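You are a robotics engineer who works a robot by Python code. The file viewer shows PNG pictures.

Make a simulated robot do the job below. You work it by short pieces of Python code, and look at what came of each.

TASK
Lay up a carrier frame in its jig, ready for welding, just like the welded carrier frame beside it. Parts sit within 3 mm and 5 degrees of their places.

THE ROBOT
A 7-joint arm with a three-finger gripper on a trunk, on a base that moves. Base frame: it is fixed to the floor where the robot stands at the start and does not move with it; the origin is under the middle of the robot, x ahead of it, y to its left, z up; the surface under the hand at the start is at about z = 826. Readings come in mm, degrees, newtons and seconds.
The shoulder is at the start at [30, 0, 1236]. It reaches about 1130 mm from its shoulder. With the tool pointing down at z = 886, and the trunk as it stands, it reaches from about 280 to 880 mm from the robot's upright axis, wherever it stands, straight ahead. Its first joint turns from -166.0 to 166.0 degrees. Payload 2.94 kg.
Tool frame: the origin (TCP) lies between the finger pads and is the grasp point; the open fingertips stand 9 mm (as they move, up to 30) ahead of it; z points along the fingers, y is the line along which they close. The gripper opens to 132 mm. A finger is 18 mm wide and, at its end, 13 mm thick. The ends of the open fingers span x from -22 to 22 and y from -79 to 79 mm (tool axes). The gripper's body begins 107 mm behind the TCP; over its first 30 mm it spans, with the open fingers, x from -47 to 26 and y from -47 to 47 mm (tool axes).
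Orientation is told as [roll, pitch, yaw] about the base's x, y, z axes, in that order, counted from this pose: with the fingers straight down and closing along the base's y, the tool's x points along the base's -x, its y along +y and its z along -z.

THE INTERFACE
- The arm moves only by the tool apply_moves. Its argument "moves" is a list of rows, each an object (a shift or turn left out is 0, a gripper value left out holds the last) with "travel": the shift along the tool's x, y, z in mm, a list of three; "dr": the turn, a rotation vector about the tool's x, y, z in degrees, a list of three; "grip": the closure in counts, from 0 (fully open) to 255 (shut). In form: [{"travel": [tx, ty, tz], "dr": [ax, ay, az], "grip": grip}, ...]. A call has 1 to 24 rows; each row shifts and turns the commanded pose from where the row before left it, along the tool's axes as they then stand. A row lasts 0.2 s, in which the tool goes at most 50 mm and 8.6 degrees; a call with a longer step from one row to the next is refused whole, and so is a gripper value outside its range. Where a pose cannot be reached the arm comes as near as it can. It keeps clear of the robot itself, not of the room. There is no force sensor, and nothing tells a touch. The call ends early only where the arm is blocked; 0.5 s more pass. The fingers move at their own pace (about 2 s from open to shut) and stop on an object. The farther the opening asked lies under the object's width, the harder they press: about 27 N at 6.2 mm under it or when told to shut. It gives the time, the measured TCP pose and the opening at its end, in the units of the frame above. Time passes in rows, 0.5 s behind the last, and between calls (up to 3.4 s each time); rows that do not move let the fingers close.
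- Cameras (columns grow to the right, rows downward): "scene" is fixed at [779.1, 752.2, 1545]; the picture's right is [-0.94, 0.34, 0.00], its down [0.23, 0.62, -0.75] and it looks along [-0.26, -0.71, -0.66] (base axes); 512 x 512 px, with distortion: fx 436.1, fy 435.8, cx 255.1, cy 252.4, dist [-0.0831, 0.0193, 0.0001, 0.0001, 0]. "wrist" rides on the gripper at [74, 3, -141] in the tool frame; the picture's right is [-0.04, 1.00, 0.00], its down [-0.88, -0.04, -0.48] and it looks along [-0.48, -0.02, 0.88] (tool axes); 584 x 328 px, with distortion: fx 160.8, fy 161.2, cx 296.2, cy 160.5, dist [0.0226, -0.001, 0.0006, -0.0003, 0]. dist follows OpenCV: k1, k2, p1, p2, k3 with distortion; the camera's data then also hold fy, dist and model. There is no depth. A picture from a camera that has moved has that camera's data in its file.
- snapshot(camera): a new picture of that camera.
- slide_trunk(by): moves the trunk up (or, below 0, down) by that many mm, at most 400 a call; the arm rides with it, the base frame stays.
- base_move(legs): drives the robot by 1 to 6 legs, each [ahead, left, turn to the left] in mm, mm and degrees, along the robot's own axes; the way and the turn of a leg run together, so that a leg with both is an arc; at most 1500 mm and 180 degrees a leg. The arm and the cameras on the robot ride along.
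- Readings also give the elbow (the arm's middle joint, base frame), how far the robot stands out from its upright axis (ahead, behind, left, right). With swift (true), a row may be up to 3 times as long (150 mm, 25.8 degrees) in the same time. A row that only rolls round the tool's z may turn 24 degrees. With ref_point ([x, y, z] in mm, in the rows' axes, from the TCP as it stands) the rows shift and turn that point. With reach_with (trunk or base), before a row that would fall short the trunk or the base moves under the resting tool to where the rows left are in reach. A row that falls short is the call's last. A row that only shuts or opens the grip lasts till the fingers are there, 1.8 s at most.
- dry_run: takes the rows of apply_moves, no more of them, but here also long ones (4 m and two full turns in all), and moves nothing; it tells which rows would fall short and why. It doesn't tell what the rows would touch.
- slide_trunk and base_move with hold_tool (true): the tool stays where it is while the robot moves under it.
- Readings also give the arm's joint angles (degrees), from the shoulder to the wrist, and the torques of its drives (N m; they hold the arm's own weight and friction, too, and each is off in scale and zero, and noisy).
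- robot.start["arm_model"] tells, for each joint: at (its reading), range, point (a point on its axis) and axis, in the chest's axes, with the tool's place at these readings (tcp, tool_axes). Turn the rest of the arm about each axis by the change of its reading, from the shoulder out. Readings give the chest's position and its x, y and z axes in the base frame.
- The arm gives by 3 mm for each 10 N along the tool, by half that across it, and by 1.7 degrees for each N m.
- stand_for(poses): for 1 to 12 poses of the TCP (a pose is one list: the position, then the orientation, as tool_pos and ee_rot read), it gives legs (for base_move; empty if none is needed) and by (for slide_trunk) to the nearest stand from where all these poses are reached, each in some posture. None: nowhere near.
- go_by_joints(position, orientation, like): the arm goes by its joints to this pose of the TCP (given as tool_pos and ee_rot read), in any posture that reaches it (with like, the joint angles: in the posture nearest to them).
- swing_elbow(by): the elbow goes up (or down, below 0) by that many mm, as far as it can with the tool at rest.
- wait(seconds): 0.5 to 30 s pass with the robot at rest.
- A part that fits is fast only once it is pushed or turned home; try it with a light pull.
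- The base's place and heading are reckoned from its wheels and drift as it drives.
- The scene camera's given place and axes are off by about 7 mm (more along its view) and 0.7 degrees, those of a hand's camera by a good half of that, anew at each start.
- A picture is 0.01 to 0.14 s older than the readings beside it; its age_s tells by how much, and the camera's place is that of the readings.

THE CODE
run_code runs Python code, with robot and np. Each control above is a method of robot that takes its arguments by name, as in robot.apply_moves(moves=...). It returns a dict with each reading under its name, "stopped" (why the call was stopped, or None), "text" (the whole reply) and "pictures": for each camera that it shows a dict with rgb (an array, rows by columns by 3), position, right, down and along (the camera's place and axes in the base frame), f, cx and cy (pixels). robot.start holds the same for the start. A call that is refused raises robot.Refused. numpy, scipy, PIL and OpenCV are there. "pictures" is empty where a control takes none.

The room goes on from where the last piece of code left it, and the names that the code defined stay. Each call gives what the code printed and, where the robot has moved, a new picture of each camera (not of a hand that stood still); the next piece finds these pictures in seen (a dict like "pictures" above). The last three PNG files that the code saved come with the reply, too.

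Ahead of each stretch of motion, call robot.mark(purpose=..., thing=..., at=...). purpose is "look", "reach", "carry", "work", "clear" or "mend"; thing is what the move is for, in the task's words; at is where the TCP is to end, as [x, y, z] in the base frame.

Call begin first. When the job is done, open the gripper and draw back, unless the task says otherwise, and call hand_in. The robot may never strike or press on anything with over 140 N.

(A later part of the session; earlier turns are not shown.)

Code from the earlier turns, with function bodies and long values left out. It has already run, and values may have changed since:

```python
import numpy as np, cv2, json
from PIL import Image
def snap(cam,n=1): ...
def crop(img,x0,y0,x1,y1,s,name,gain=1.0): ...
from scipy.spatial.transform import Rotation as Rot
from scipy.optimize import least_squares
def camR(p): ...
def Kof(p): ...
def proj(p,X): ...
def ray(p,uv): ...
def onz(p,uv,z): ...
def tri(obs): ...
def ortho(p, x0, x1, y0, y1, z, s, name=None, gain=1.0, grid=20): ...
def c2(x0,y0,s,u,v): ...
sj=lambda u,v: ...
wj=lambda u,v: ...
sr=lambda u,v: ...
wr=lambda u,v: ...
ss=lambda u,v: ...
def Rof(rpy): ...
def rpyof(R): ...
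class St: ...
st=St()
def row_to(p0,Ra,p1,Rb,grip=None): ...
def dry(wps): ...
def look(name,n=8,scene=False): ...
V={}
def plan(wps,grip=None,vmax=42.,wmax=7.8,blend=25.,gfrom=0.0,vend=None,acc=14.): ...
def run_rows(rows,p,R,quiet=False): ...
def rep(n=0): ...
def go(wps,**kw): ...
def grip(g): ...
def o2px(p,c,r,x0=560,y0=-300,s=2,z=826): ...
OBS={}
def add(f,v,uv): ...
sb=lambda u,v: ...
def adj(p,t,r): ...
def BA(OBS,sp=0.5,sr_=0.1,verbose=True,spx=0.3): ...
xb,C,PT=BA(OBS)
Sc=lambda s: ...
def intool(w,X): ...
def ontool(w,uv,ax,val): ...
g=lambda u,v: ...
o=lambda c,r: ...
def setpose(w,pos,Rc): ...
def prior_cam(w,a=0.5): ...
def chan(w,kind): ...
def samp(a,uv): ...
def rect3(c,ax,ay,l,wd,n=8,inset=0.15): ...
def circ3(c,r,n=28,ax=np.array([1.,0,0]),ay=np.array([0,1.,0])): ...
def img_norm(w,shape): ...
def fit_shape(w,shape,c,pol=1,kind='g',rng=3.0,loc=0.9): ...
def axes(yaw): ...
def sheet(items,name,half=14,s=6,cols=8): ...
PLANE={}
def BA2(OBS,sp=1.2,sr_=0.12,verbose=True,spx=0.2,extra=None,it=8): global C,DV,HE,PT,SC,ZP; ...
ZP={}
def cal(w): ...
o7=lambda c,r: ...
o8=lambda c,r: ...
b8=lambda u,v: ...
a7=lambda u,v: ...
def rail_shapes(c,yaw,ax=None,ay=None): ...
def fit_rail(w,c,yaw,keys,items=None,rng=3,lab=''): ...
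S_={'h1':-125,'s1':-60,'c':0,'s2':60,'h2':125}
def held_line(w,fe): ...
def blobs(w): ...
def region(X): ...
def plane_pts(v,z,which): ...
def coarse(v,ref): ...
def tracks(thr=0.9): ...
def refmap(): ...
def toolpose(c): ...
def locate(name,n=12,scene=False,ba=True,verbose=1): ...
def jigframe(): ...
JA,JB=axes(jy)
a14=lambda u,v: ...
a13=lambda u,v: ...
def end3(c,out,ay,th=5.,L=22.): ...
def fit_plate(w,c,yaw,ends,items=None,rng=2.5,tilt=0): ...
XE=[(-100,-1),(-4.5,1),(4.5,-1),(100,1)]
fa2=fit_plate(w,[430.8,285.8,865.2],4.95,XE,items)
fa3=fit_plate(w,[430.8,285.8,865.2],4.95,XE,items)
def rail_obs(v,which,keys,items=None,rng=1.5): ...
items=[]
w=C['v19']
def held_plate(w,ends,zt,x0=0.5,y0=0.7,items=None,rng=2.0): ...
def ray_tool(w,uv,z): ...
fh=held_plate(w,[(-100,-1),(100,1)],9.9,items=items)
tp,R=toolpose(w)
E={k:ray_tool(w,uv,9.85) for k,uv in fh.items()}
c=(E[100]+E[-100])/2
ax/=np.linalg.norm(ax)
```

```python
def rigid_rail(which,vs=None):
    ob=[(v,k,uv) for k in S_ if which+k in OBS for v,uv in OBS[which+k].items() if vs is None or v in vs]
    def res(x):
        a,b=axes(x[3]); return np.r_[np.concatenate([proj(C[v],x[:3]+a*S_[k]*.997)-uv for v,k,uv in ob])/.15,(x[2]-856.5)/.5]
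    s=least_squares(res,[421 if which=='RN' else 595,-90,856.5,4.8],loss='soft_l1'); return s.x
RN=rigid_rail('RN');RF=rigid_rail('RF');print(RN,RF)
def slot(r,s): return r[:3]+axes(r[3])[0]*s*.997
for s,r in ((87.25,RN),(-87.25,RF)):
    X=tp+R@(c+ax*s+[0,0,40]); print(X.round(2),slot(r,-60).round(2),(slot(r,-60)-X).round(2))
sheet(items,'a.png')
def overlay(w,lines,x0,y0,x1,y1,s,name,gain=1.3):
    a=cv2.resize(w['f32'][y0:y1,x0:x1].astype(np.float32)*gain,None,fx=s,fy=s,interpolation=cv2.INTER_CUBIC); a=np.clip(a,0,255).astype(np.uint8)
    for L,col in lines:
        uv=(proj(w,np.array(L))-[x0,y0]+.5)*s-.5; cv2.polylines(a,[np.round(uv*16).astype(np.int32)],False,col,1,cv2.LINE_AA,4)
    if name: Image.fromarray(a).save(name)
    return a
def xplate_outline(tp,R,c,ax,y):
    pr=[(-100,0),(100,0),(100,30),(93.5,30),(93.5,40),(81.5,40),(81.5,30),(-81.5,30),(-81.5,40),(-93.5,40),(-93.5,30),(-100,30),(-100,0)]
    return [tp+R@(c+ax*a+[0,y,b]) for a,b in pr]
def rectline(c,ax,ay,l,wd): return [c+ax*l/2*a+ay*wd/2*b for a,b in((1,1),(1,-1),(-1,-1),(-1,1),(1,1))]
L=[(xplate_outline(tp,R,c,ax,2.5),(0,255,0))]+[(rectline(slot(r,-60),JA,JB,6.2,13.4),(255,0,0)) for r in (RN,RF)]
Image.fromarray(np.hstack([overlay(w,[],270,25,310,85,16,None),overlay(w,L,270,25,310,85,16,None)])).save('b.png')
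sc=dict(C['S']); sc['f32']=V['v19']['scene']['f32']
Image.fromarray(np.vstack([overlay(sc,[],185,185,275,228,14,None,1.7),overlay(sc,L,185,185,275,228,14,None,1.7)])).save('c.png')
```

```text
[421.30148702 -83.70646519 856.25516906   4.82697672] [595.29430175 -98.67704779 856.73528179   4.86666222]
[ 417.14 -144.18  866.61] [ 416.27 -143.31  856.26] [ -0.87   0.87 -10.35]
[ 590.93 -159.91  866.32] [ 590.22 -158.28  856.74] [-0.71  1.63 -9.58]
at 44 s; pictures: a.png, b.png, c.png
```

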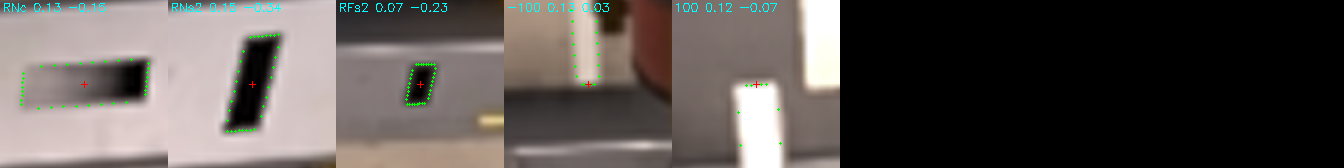

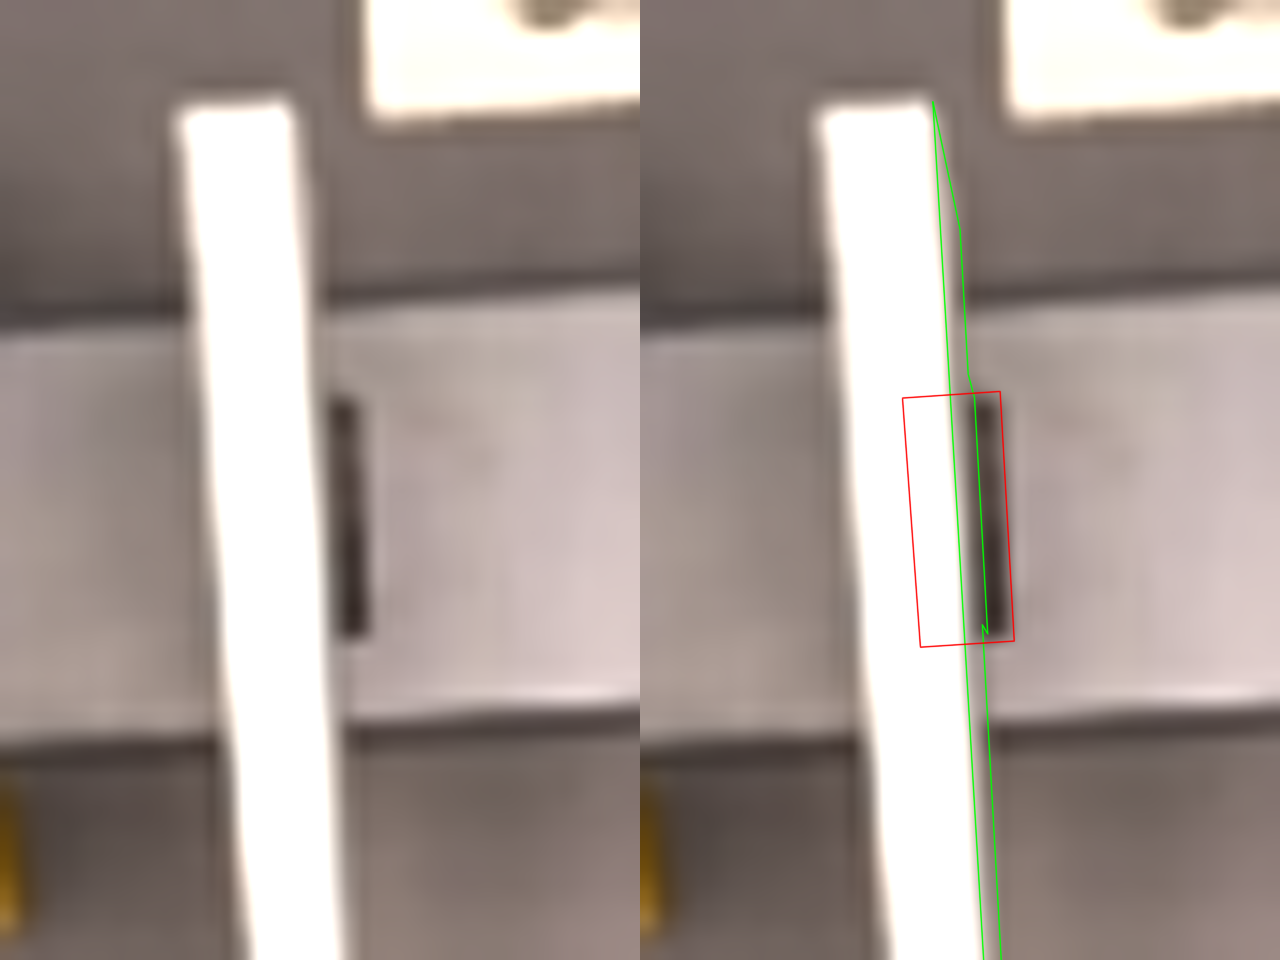

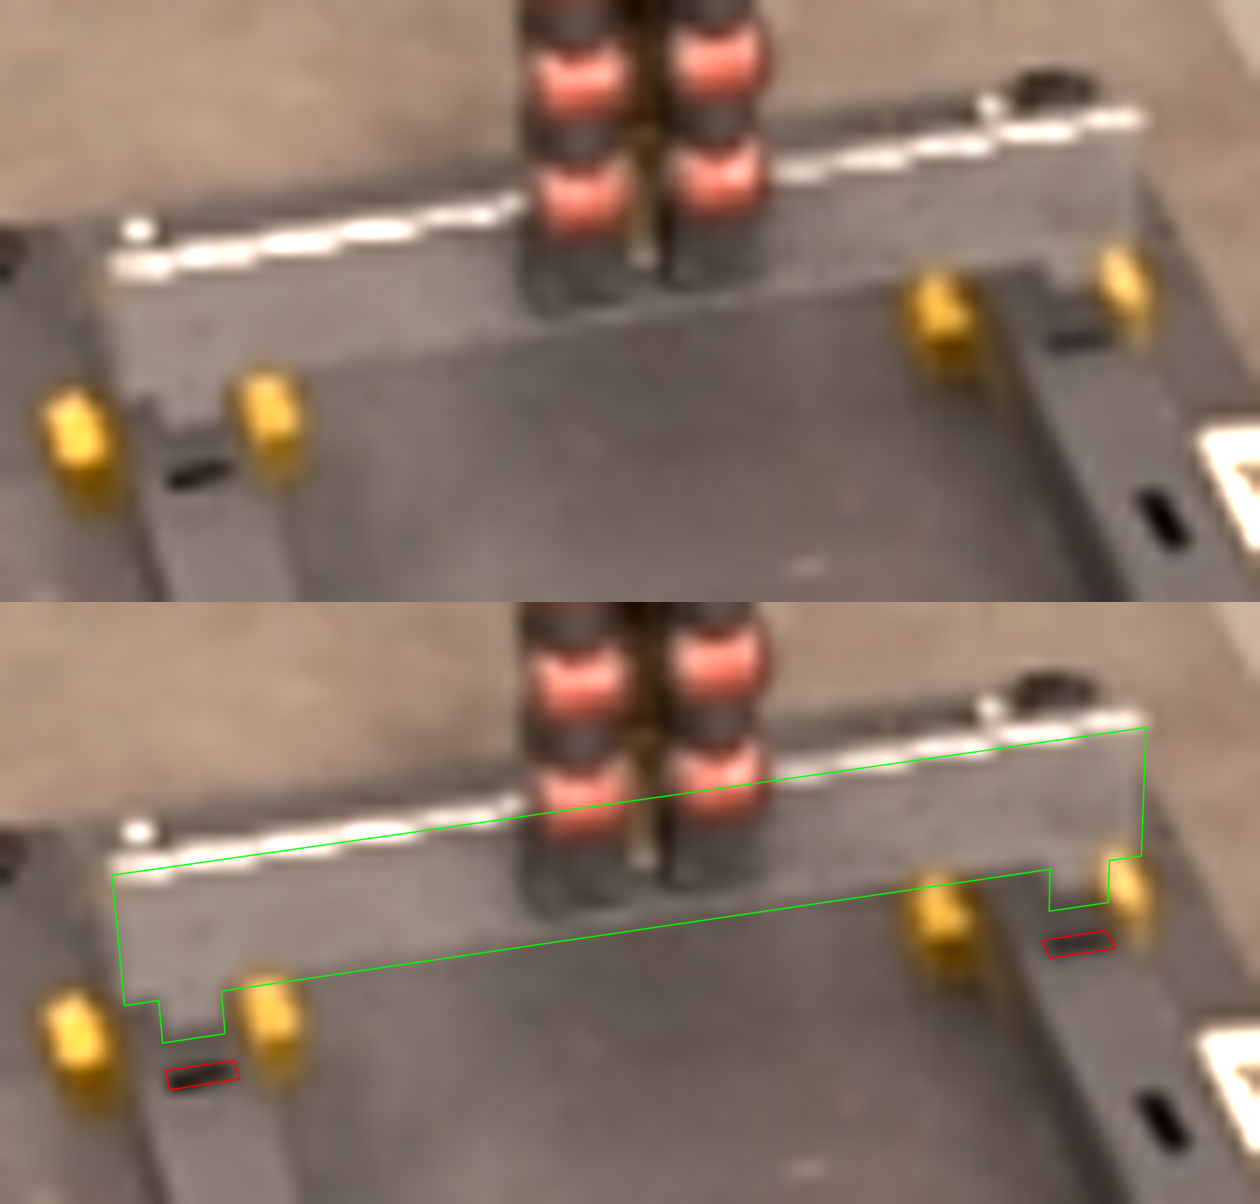

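```python
def nudge(d,dyaw=0,**kw):
    Rn=Rot.from_euler('z',dyaw,degrees=True).as_matrix()@st.R
    return go([(st.p+np.array(d,float),Rn)],**kw)
nudge([-0.8,1.25,-7.5],0.25,acc=4,vend=4)
def xcheck(name,s0,scene=True,zt=9.85):
    global tp,R,c,ax,w
    w=locate(name,scene=scene,verbose=False)
    fh2=held_plate(w,[(-100,-1),(100,1)],zt); print('in-hand px change',{k:(fh2[k]-fh[k]).round(2) for k in fh})
    tp,R=toolpose(w); E={k:ray_tool(w,uv,zt) for k,uv in fh2.items()}
    c=(E[100]+E[-100])/2; ax=(E[100]-E[-100]); print('len',np.linalg.norm(ax).round(2),'c',c.round(2)); ax/=np.linalg.norm(ax)
    for s,r in ((87.25,RN),(-87.25,RF)):
        X=tp+R@(c+ax*s+[0,0,40]); print('slot - tab',(slot(r,s0)-X).round(2))
    L=[(xplate_outline(tp,R,c,ax,2.5),(0,255,0))]+[(rectline(slot(r,s0),JA,JB,6.2,13.4),(255,0,0)) for r in (RN,RF)]
    Image.fromarray(np.hstack([overlay(w,[],270,25,310,85,12,None),overlay(w,L,270,25,310,85,12,None)])).save('b.png')
    if scene:
        sc=dict(C['S']); sc['f32']=V[name]['scene']['f32']; u,v=proj(sc,tp-[0,0,30]).astype(int)
        Image.fromarray(np.vstack([overlay(sc,[],u-48,v-22,u+48,v+22,12,None,1.7),overlay(sc,L,u-48,v-22,u+48,v+22,12,None,1.7)])).save('c.png')
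xcheck('v20',-60)
```

```text
n 2 t 45.2 pos [500.8, -151.6, 909.2] rot [0.0, 0.1, -5.2] open 4.6 | err [-2.  -0.8 -1.3] [ 0.01  0.1  -0.35] | q [21.5, 10.1, 42.6, 109.0, 0.2, 18.2, -16.6] tq [0.87, -22.43, -18.5, -5.41, 0.08, -0.02, -0.03] chest [89.7, -0.1, 1235.1]
v20 (77, array([0.85, 0.45])) tool [ 502.05 -151.16  909.01] [-0.    0.09 -5.13] vs cmd [-0.75 -0.41 -1.49]
in-hand px change {-100: array([0.06, 0.06]), 100: array([-0.09, -0.05])}
len 200.08 c [0.03 0.72 9.85]
slot - tab [ 1.16 -0.73 -3.03]
slot - tab [ 1.32  0.01 -2.29]
at 45 s; pictures: scene, wrist, b.png, c.png
```

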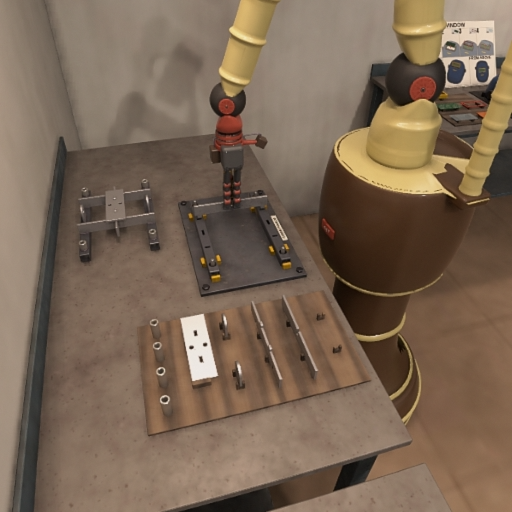

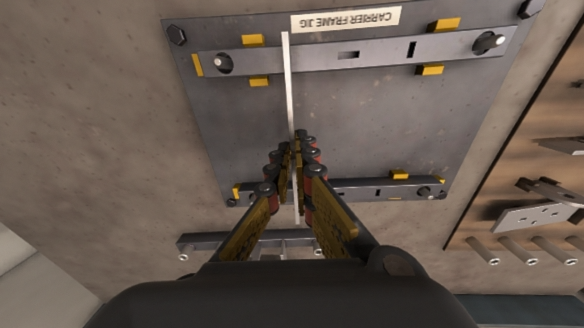

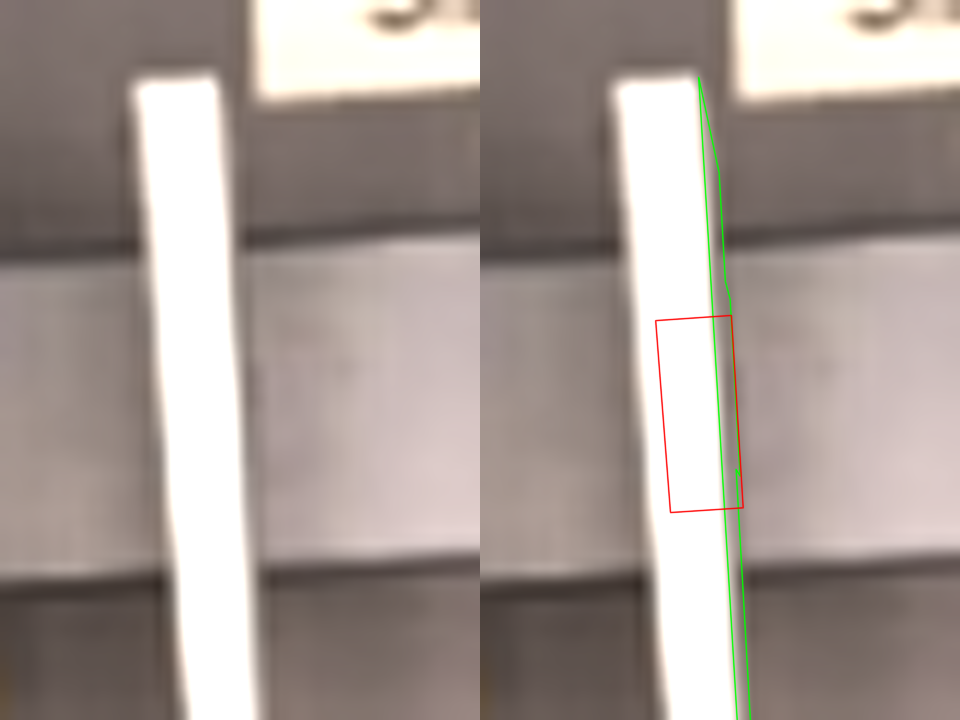

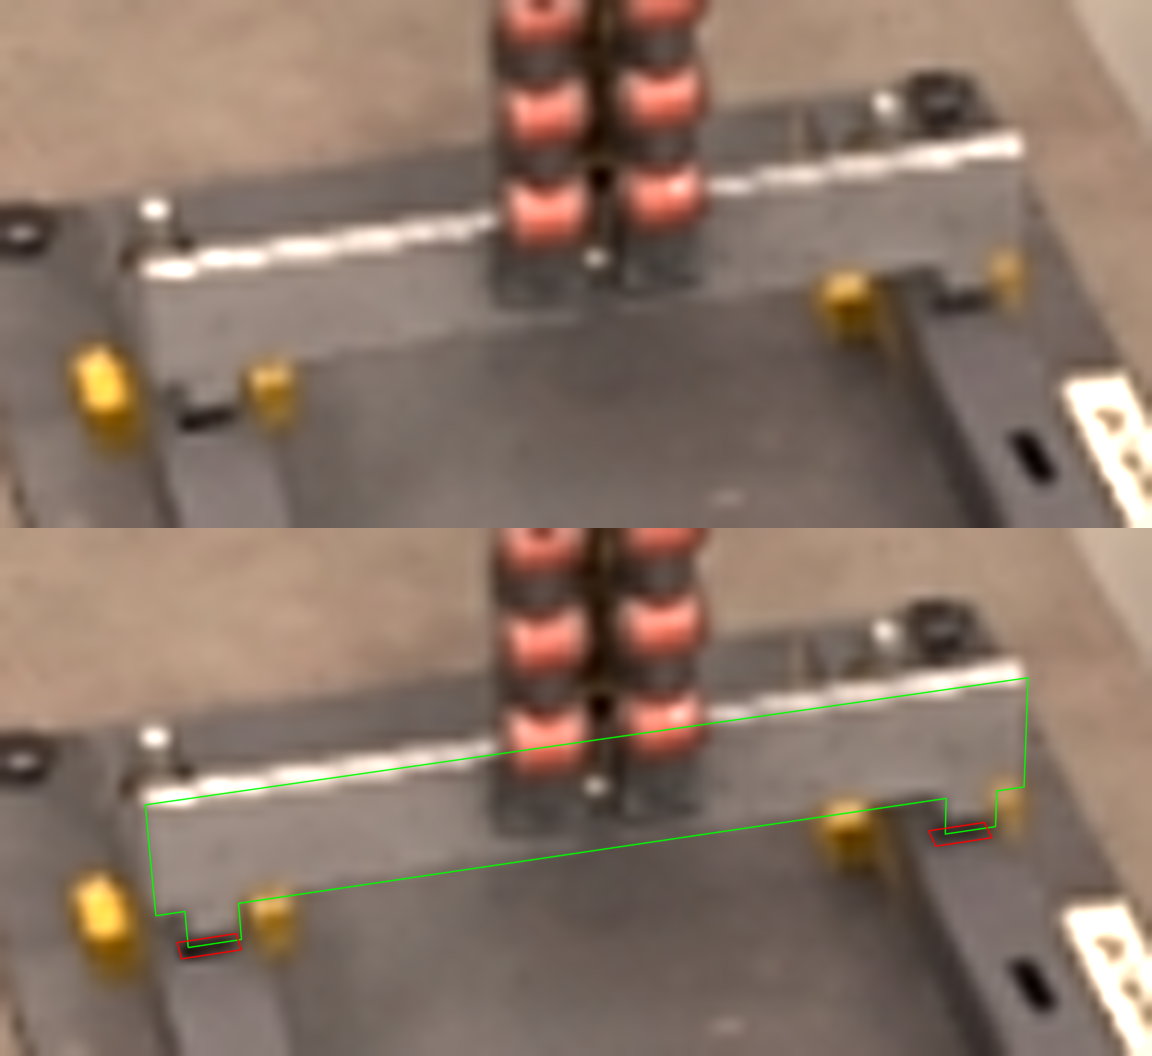

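```python
go([(st.p+[0.9,-0.4,-1.0],Rot.from_euler('z',0.2,degrees=True).as_matrix()@st.R),(st.p+[0.9,-0.4,-6],Rot.from_euler('z',0.2,degrees=True).as_matrix()@st.R)],acc=2,vend=2,vmax=2.5,wmax=1,blend=.5)
xcheck('v21',-60)
```

```text
n 3 t 46.1 pos [501.6, -151.2, 904.0] rot [0.1, 0.1, -4.9] open 4.6 | err [-2.1 -0.  -0.5] [ 0.11  0.09 -0.25] | q [21.5, 11.0, 42.9, 108.4, 0.3, 17.8, -17.1] tq [0.46, -22.81, -19.26, -5.91, 0.03, 0.02, -0.04] chest [89.7, -0.1, 1235.1]
v21 (70, array([ 0.92, -0.73])) tool [ 503.54 -151.19  903.9 ] [ 0.02  0.03 -4.61] vs cmd [-0.16 -0.04 -0.6 ]
in-hand px change {-100: array([ 0.04, -0.06]), 100: array([-0.06,  0.01])}
len 199.89 c [0.03 0.51 9.85]
slot - tab [-0.29  0.27  2.15]
slot - tab [-0.27 -0.55  2.73]
at 46 s; pictures: scene, wrist, b.png, c.png
```

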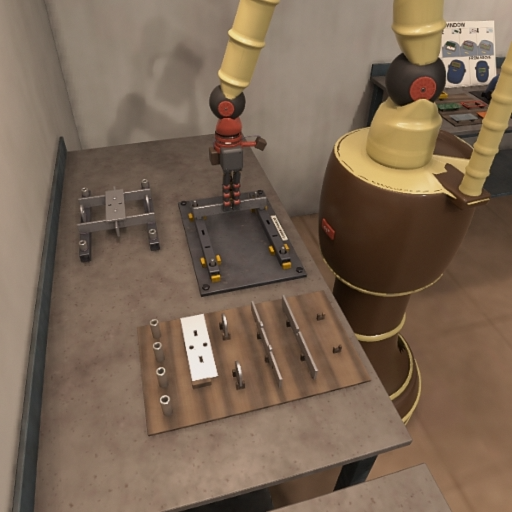

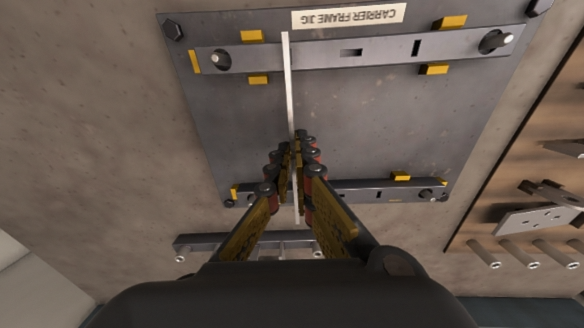

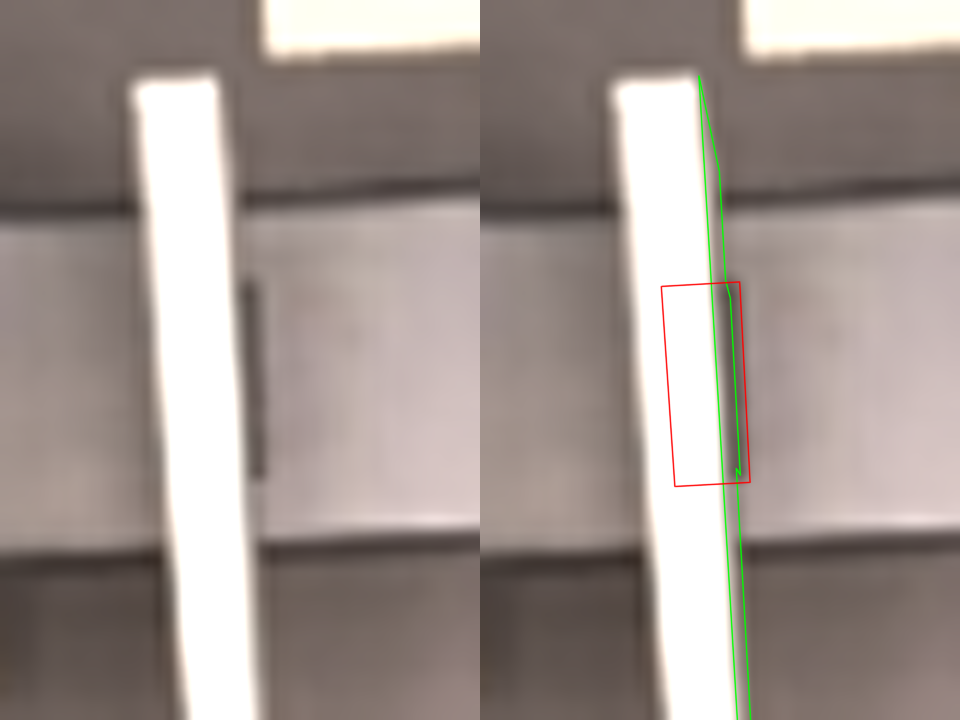

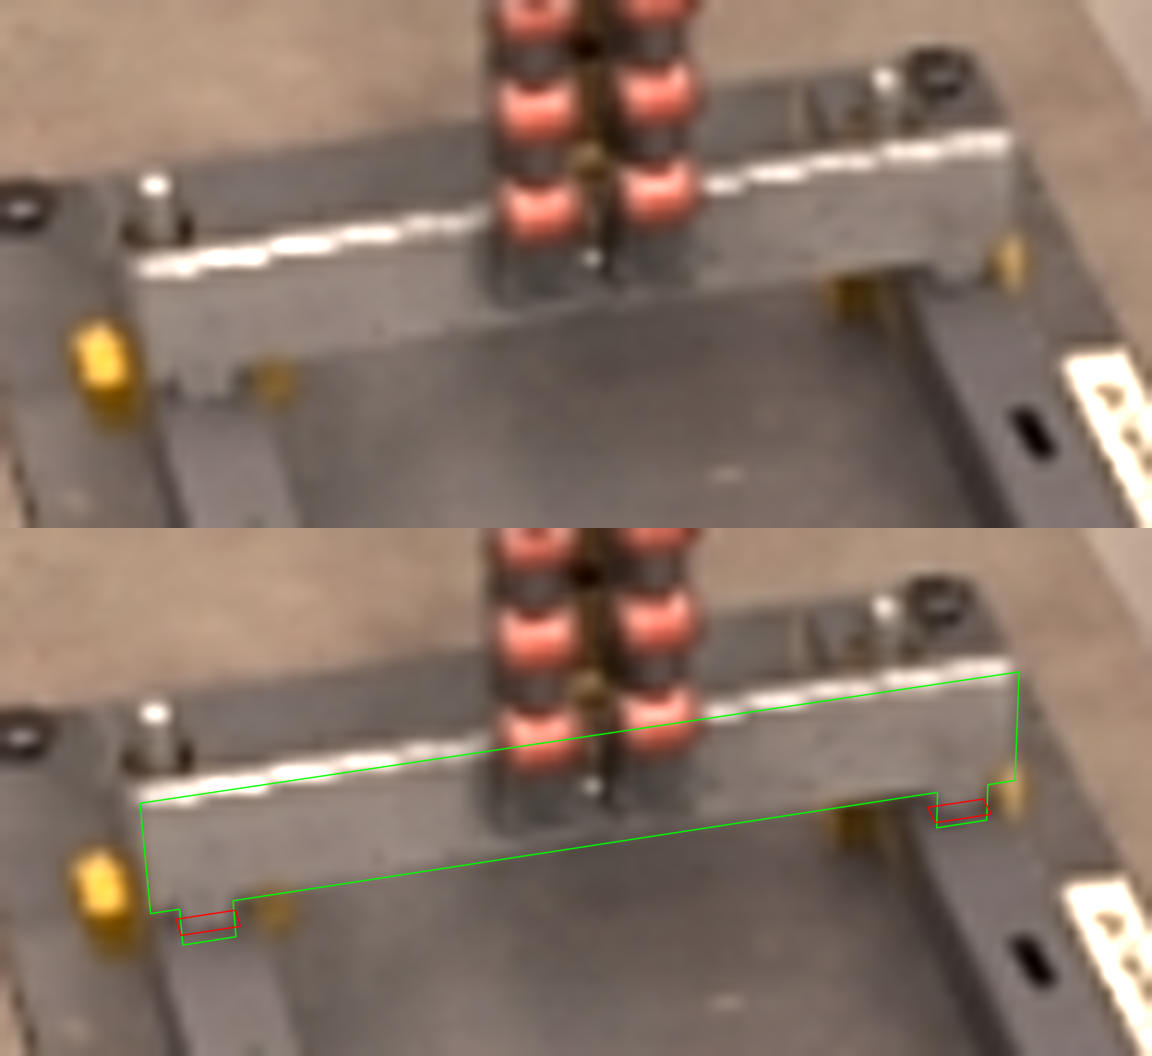

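```python
nudge([-0.1,-0.1,-9.0],-0.1,acc=3,vend=2,vmax=4,wmax=1)
xcheck('v22',-60)
```

```text
n 4 t 47.2 pos [503.3, -151.5, 895.9] rot [0.0, 0.0, -4.7] open 4.6 | err [-0.3 -0.2  0.4] [-0.    0.    0.05] | q [21.5, 11.8, 43.4, 107.9, 0.3, 16.7, -17.2] tq [0.11, -20.47, -17.1, -3.93, -0.15, 0.24, 0.09] chest [89.4, -0.0, 1235.2]
v22 (106, array([ 0.05, -0.61])) tool [ 503.26 -151.46  895.58] [-0.   -0.06 -4.66] vs cmd [-0.34 -0.21  0.08]
in-hand px change {-100: array([-0.02, -0.08]), 100: array([-0.05,  0.01])}
len 199.87 c [0.09 0.45 9.85]
slot - tab [-0.03  0.5  10.61]
slot - tab [ 1.000e-02 -8.000e-02  1.092e+01]
at 47 s; pictures: scene, wrist, b.png, c.png
```

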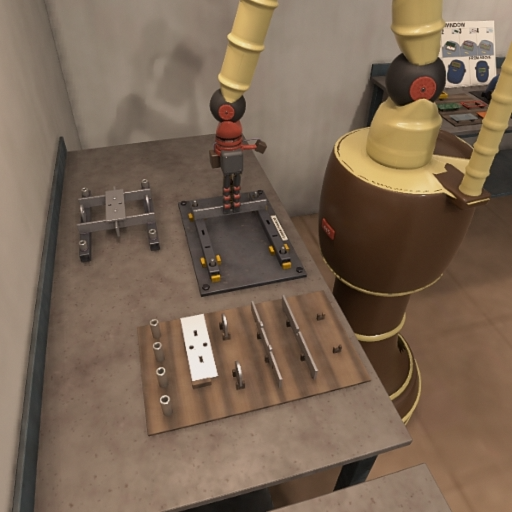

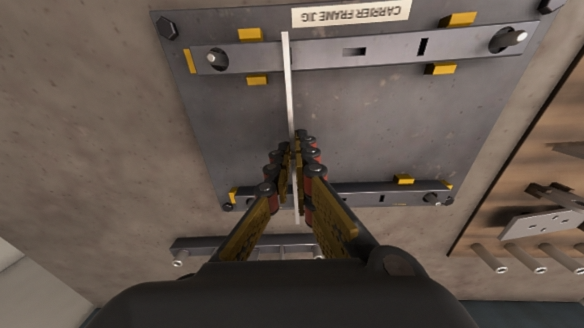

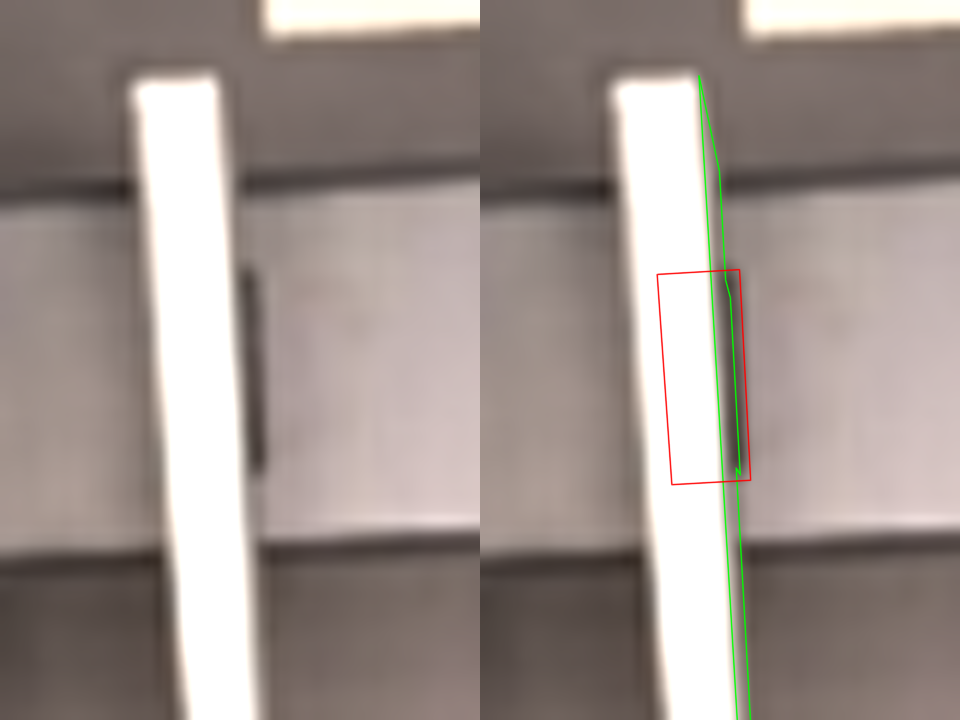

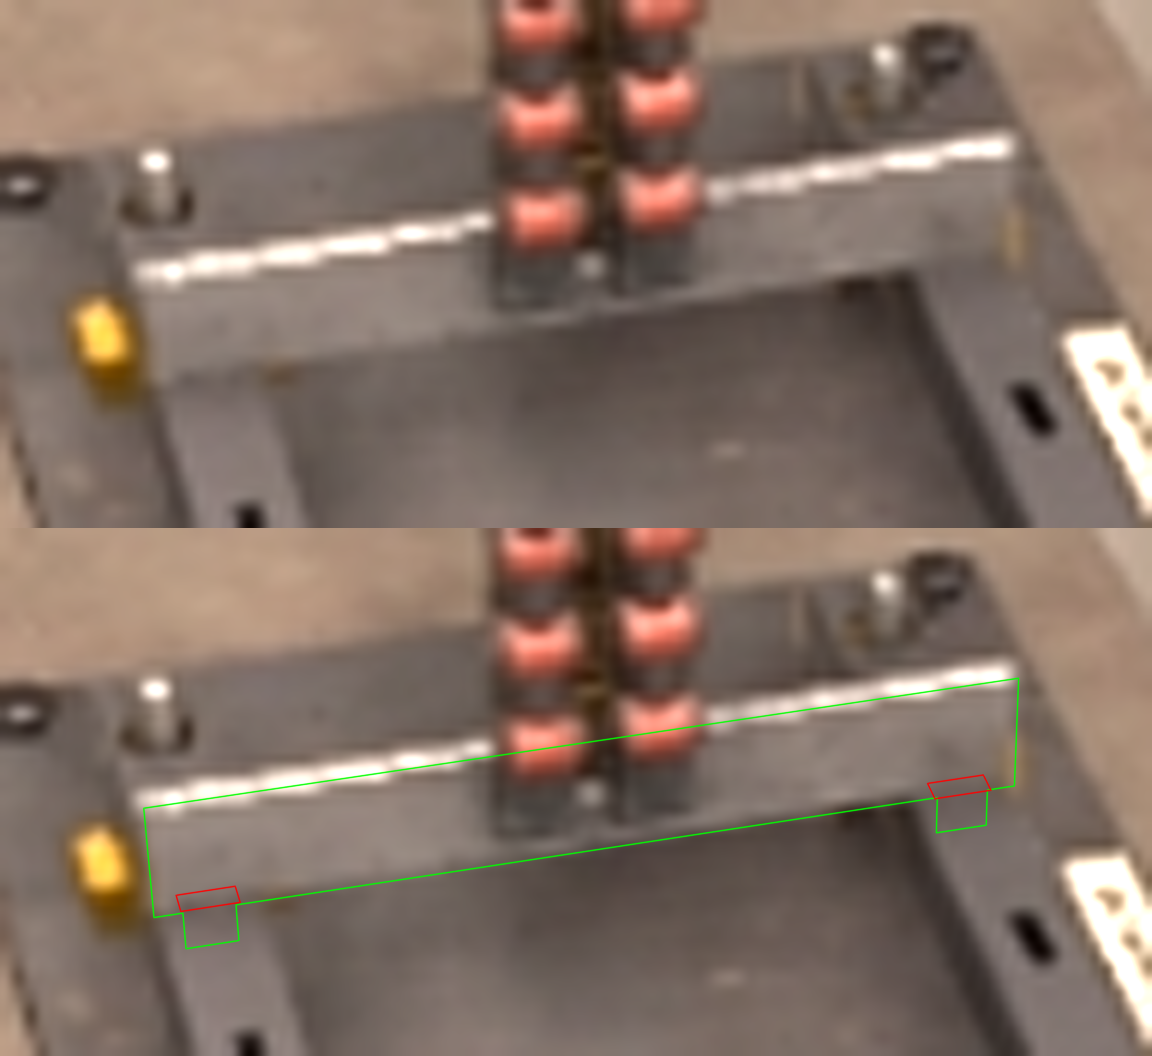

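```python
fb=fit_plate(C['v16'],[500.5,279.8,865.2],4.9,XE[1:]); print({k:onz(C['v16'],uv,865.2).round(2) for k,uv in fb.items()})
robot.mark(purpose='clear',thing='first cross plate',at=[503,-151,945])
grip(197)
robot.mark(purpose='reach',thing='second cross plate',at=[500,280,875])
go([([st.p[0],st.p[1],945],st.R),([499.5,265,945],[0,0,-95]),([499.6,279.7,915],[0,0,-95.05])],blend=25)
w=locate('v23',scene=True)
items=[]
fb=fit_plate(w,[500.5,279.8,865.2],4.95,XE,items); P={k:onz(w,uv,865.2) for k,uv in fb.items()}; tp,R=toolpose(w)
for k in P: print(k,P[k].round(2),((P[k]-tp)@R).round(2))
sheet(items,'a.png'); crop(w['f32'],250,0,584,270,4,'b.png',1.3)
```

```text
{-4.5: array([499.37, 275.42, 865.2 ]), 4.5: array([500.19, 283.94, 865.2 ]), 100: array([508.44, 379.03, 865.2 ])}
n 1 t 48.2 pos [502.5, -151.5, 893.5] rot [0.0, 0.1, -4.7] open 29.9 | err [-1.1 -0.2 -2. ] [0.01 0.1  0.05] | q [21.5, 12.0, 43.5, 107.8, 0.3, 16.7, -17.1] tq [0.6, -21.92, -18.61, -4.75, 0.02, -0.07, -0.03] chest [89.4, -0.0, 1235.1]
n 16 t 52.4 pos [500.8, 280.8, 914.0] rot [0.2, -0.1, -94.9] open 29.9 | err [ 1.2  1.1 -1. ] [-0.12 -0.19  0.15] | q [-36.1, 15.2, 39.9, 101.2, -0.5, 23.4, 131.4] tq [0.94, -24.52, -19.39, -6.29, 0.11, -0.19, -0.03] chest [89.4, 3.8, 1235.6]
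HE [ 5.25  0.54  2.34  0.25 -0.44  0.2 ] [0.28 1.35 2.46 0.02 0.03 0.04] planes {'pin': 869.4, 'bolt': 834.7, 'rail0': 844.4, 'smp': 863.4, 'sleeve0': 869.9, 'block': 845.3, 'jig': 831.3, 'tab': 819.3, 'rail1': 856.4}
v23 17 dpos [-0.1 -0.   0.2] drot [-0.04  0.02  0.03] med 0.18 bad []
v23 (8, array([-0.19, -0.94])) tool [500.06 280.07 914.42] [  0.14  -0.17 -94.83] vs cmd [ 0.46  0.37 -0.58]
-100 [491.24 180.41 865.2 ] [-99.9   -0.51  49.51]
-4.5 [499.46 275.78 865.2 ] [-4.18 -0.36 49.23]
4.5 [500.26 284.24 865.2 ] [ 4.32 -0.27 49.2 ]
100 [508.43 379.02 865.2 ] [99.45 -0.11 48.92]
at 52 s; pictures: scene, wrist, a.png, b.png
```

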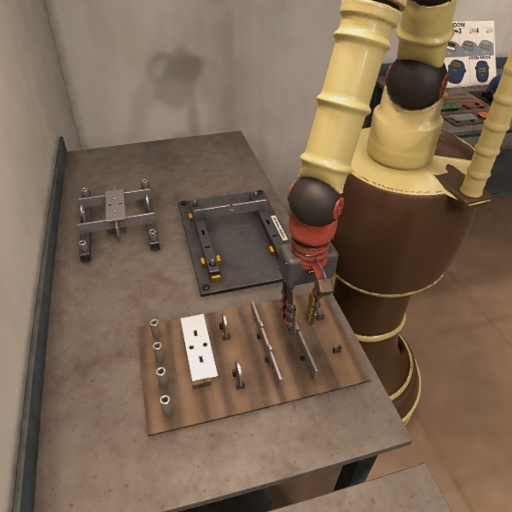

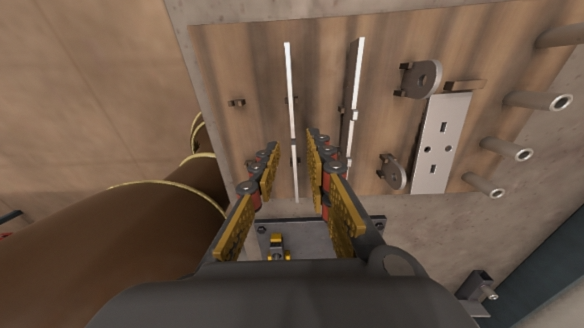

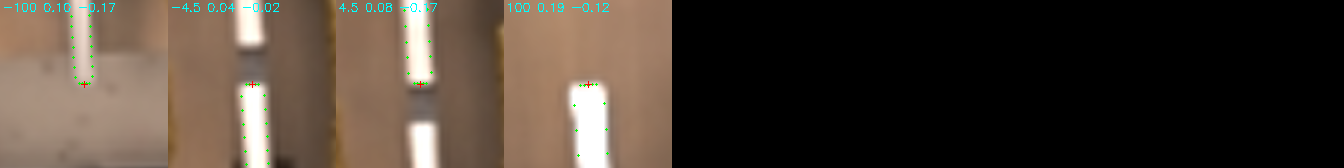

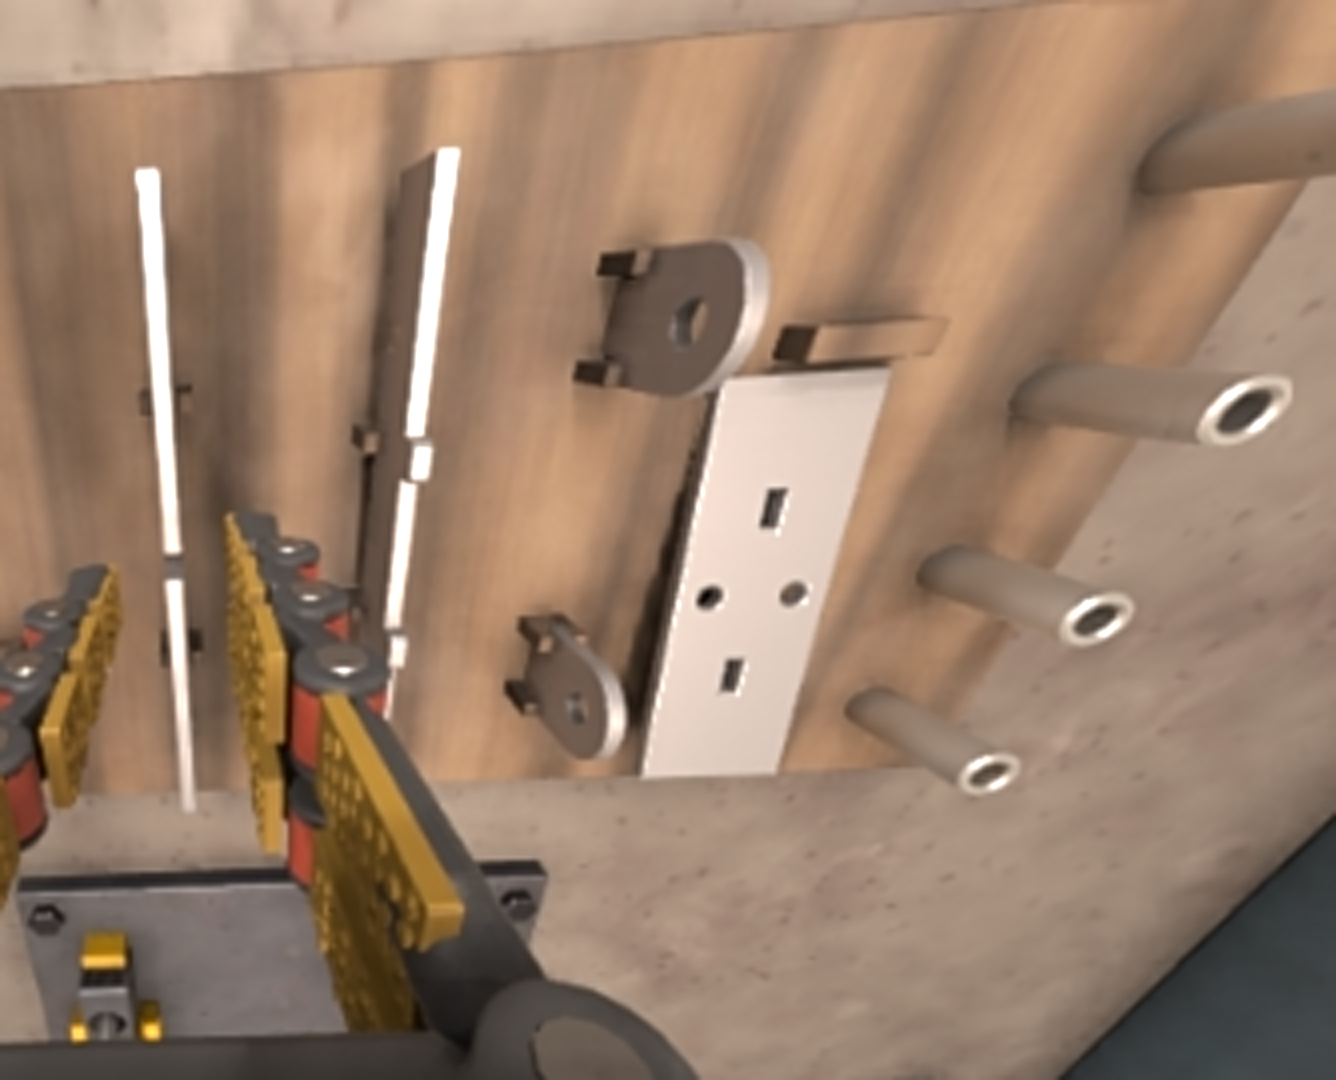

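```python
q4=lambda u,v:c2(250,0,4,u,v)
for f,(c_,r_) in dict(tps1=(732,676),tps2=(773,509),tph1=(709,598),tph2=(793,594),sl1=(989,773),sl2=(1097,619),sl3=(1245,410),tpc1=(642,776),tpc2=(776,774),tpc4=(890,367)).items(): add(f,'v23',q4(c_,r_))
nudge([-0.6,-0.2,-38.5],-0.05,vend=7,acc=12)
w=locate('v24',verbose=False)
fb=fit_plate(w,[499.9,279.8,865.2],4.95,XE); P={k:onz(w,uv,865.2) for k,uv in fb.items()}; tp,R=toolpose(w)
for k in P: print(k,P[k].round(2),((P[k]-tp)@R).round(2))
ok=abs(((P[100]+P[-100])/2-tp)@R[:,1]-0.4)<1.3 and abs(((P[100]+P[-100])/2-tp)@R[:,0])<2.5
zt=float(tp[2]-865.2); print(ok,zt)
if ok:
    grip(255)
    w=look('v25'); C['v25']=cal(w); V['v25']['skip']=True; w=C['v25']
    fh=held_plate(w,[(-100,-1),(100,1)],zt); print({k:(fh[k]-fb[k]).round(2) for k in fh})
```

```text
n 4 t 53.7 pos [498.4, 280.5, 873.9] rot [0.2, -0.2, -94.9] open 29.9 | err [-0.6  1.  -2.6] [-0.22 -0.18  0.2 ] | q [-36.2, 19.2, 41.8, 99.0, -0.6, 19.6, 131.7] tq [0.63, -25.38, -19.42, -5.15, 0.08, -0.21, -0.02] chest [89.5, 3.9, 1235.6]
v24 (10, array([-0.55,  0.76])) tool [498.32 280.02 874.26] [  0.11  -0.17 -94.79] vs cmd [-0.68  0.52 -2.24]
-100 [490.65 179.47 865.2 ] [-100.81    0.73    9.37]
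-4.5 [499.  275.7 865.2] [-4.23  1.02  9.07]
4.5 [499.75 284.24 865.2 ] [4.35 1.06 9.05]
100 [507.86 379.16 865.2 ] [99.61  1.22  8.76]
True 9.056659632152332
n 1 t 54.6 pos [498.7, 280.8, 873.4] rot [0.1, -0.2, -95.4] open 4.6 | err [-0.3  1.3 -3.1] [-0.21 -0.08 -0.3 ] | q [-36.2, 19.4, 41.8, 98.9, -0.6, 19.7, 132.2] tq [0.75, -25.68, -19.58, -5.56, -0.02, -0.17, 0.03] chest [89.5, 3.9, 1235.6]
{-100: array([-0.46,  0.18]), 100: array([-1.43,  0.65])}
at 55 s; pictures: scene, wrist
```

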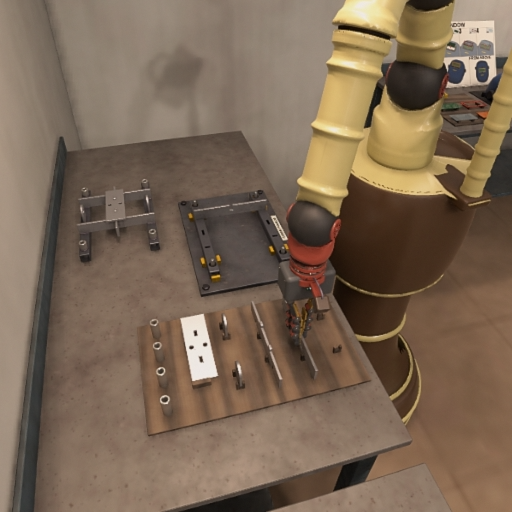

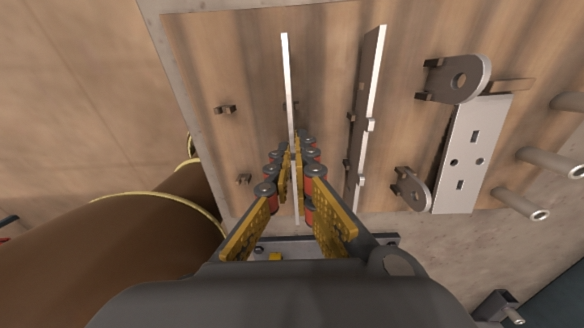

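```python
robot.mark(purpose='carry',thing='second cross plate',at=[512.5,-32,895])
go([([st.p[0],st.p[1],925],st.R),([500,255,942],[0,0,-90]),([512.5,-25,942],[0,0,-4.9]),([512.6,-31.7,914],[0,0,-4.9])],blend=20,vend=10)
xcheck('v26',60,zt=9.0)
print(rail_obs('v26','RN',['c']),rail_obs('v26','RF',['c']) if False else '')
crop(w['f32'],0,0,584,328,3,'a.png',1.2)
```

```text
n 16 t 58.3 pos [510.8, -32.4, 911.5] rot [0.2, 0.0, -4.9] open 4.6 | err [-1.8 -0.7 -2.5] [ 0.2  -0.02 -0.  ] | q [4.9, 7.8, 43.9, 111.1, 0.5, 17.1, -0.5] tq [0.25, -21.31, -18.44, -4.98, -0.08, -0.14, -0.04] chest [89.0, 1.8, 1236.7]
v26 (79, array([ 0.24, -0.53])) tool [511.89 -32.3  910.8 ] [ 0.06  0.09 -4.83] vs cmd [-0.71 -0.6  -3.2 ]
in-hand px change {-100: array([-0.02, -0.1 ]), 100: array([0.25, 0.47])}
len 199.54 c [-0.7   0.11  9.  ]
slot - tab [ 0.75  0.67 -5.68]
slot - tab [ 0.91  0.54 -4.93]
{'c': array([420.82, -83.6 , 856.42])}
at 58 s; pictures: scene, wrist, b.png, c.png, a.png
```

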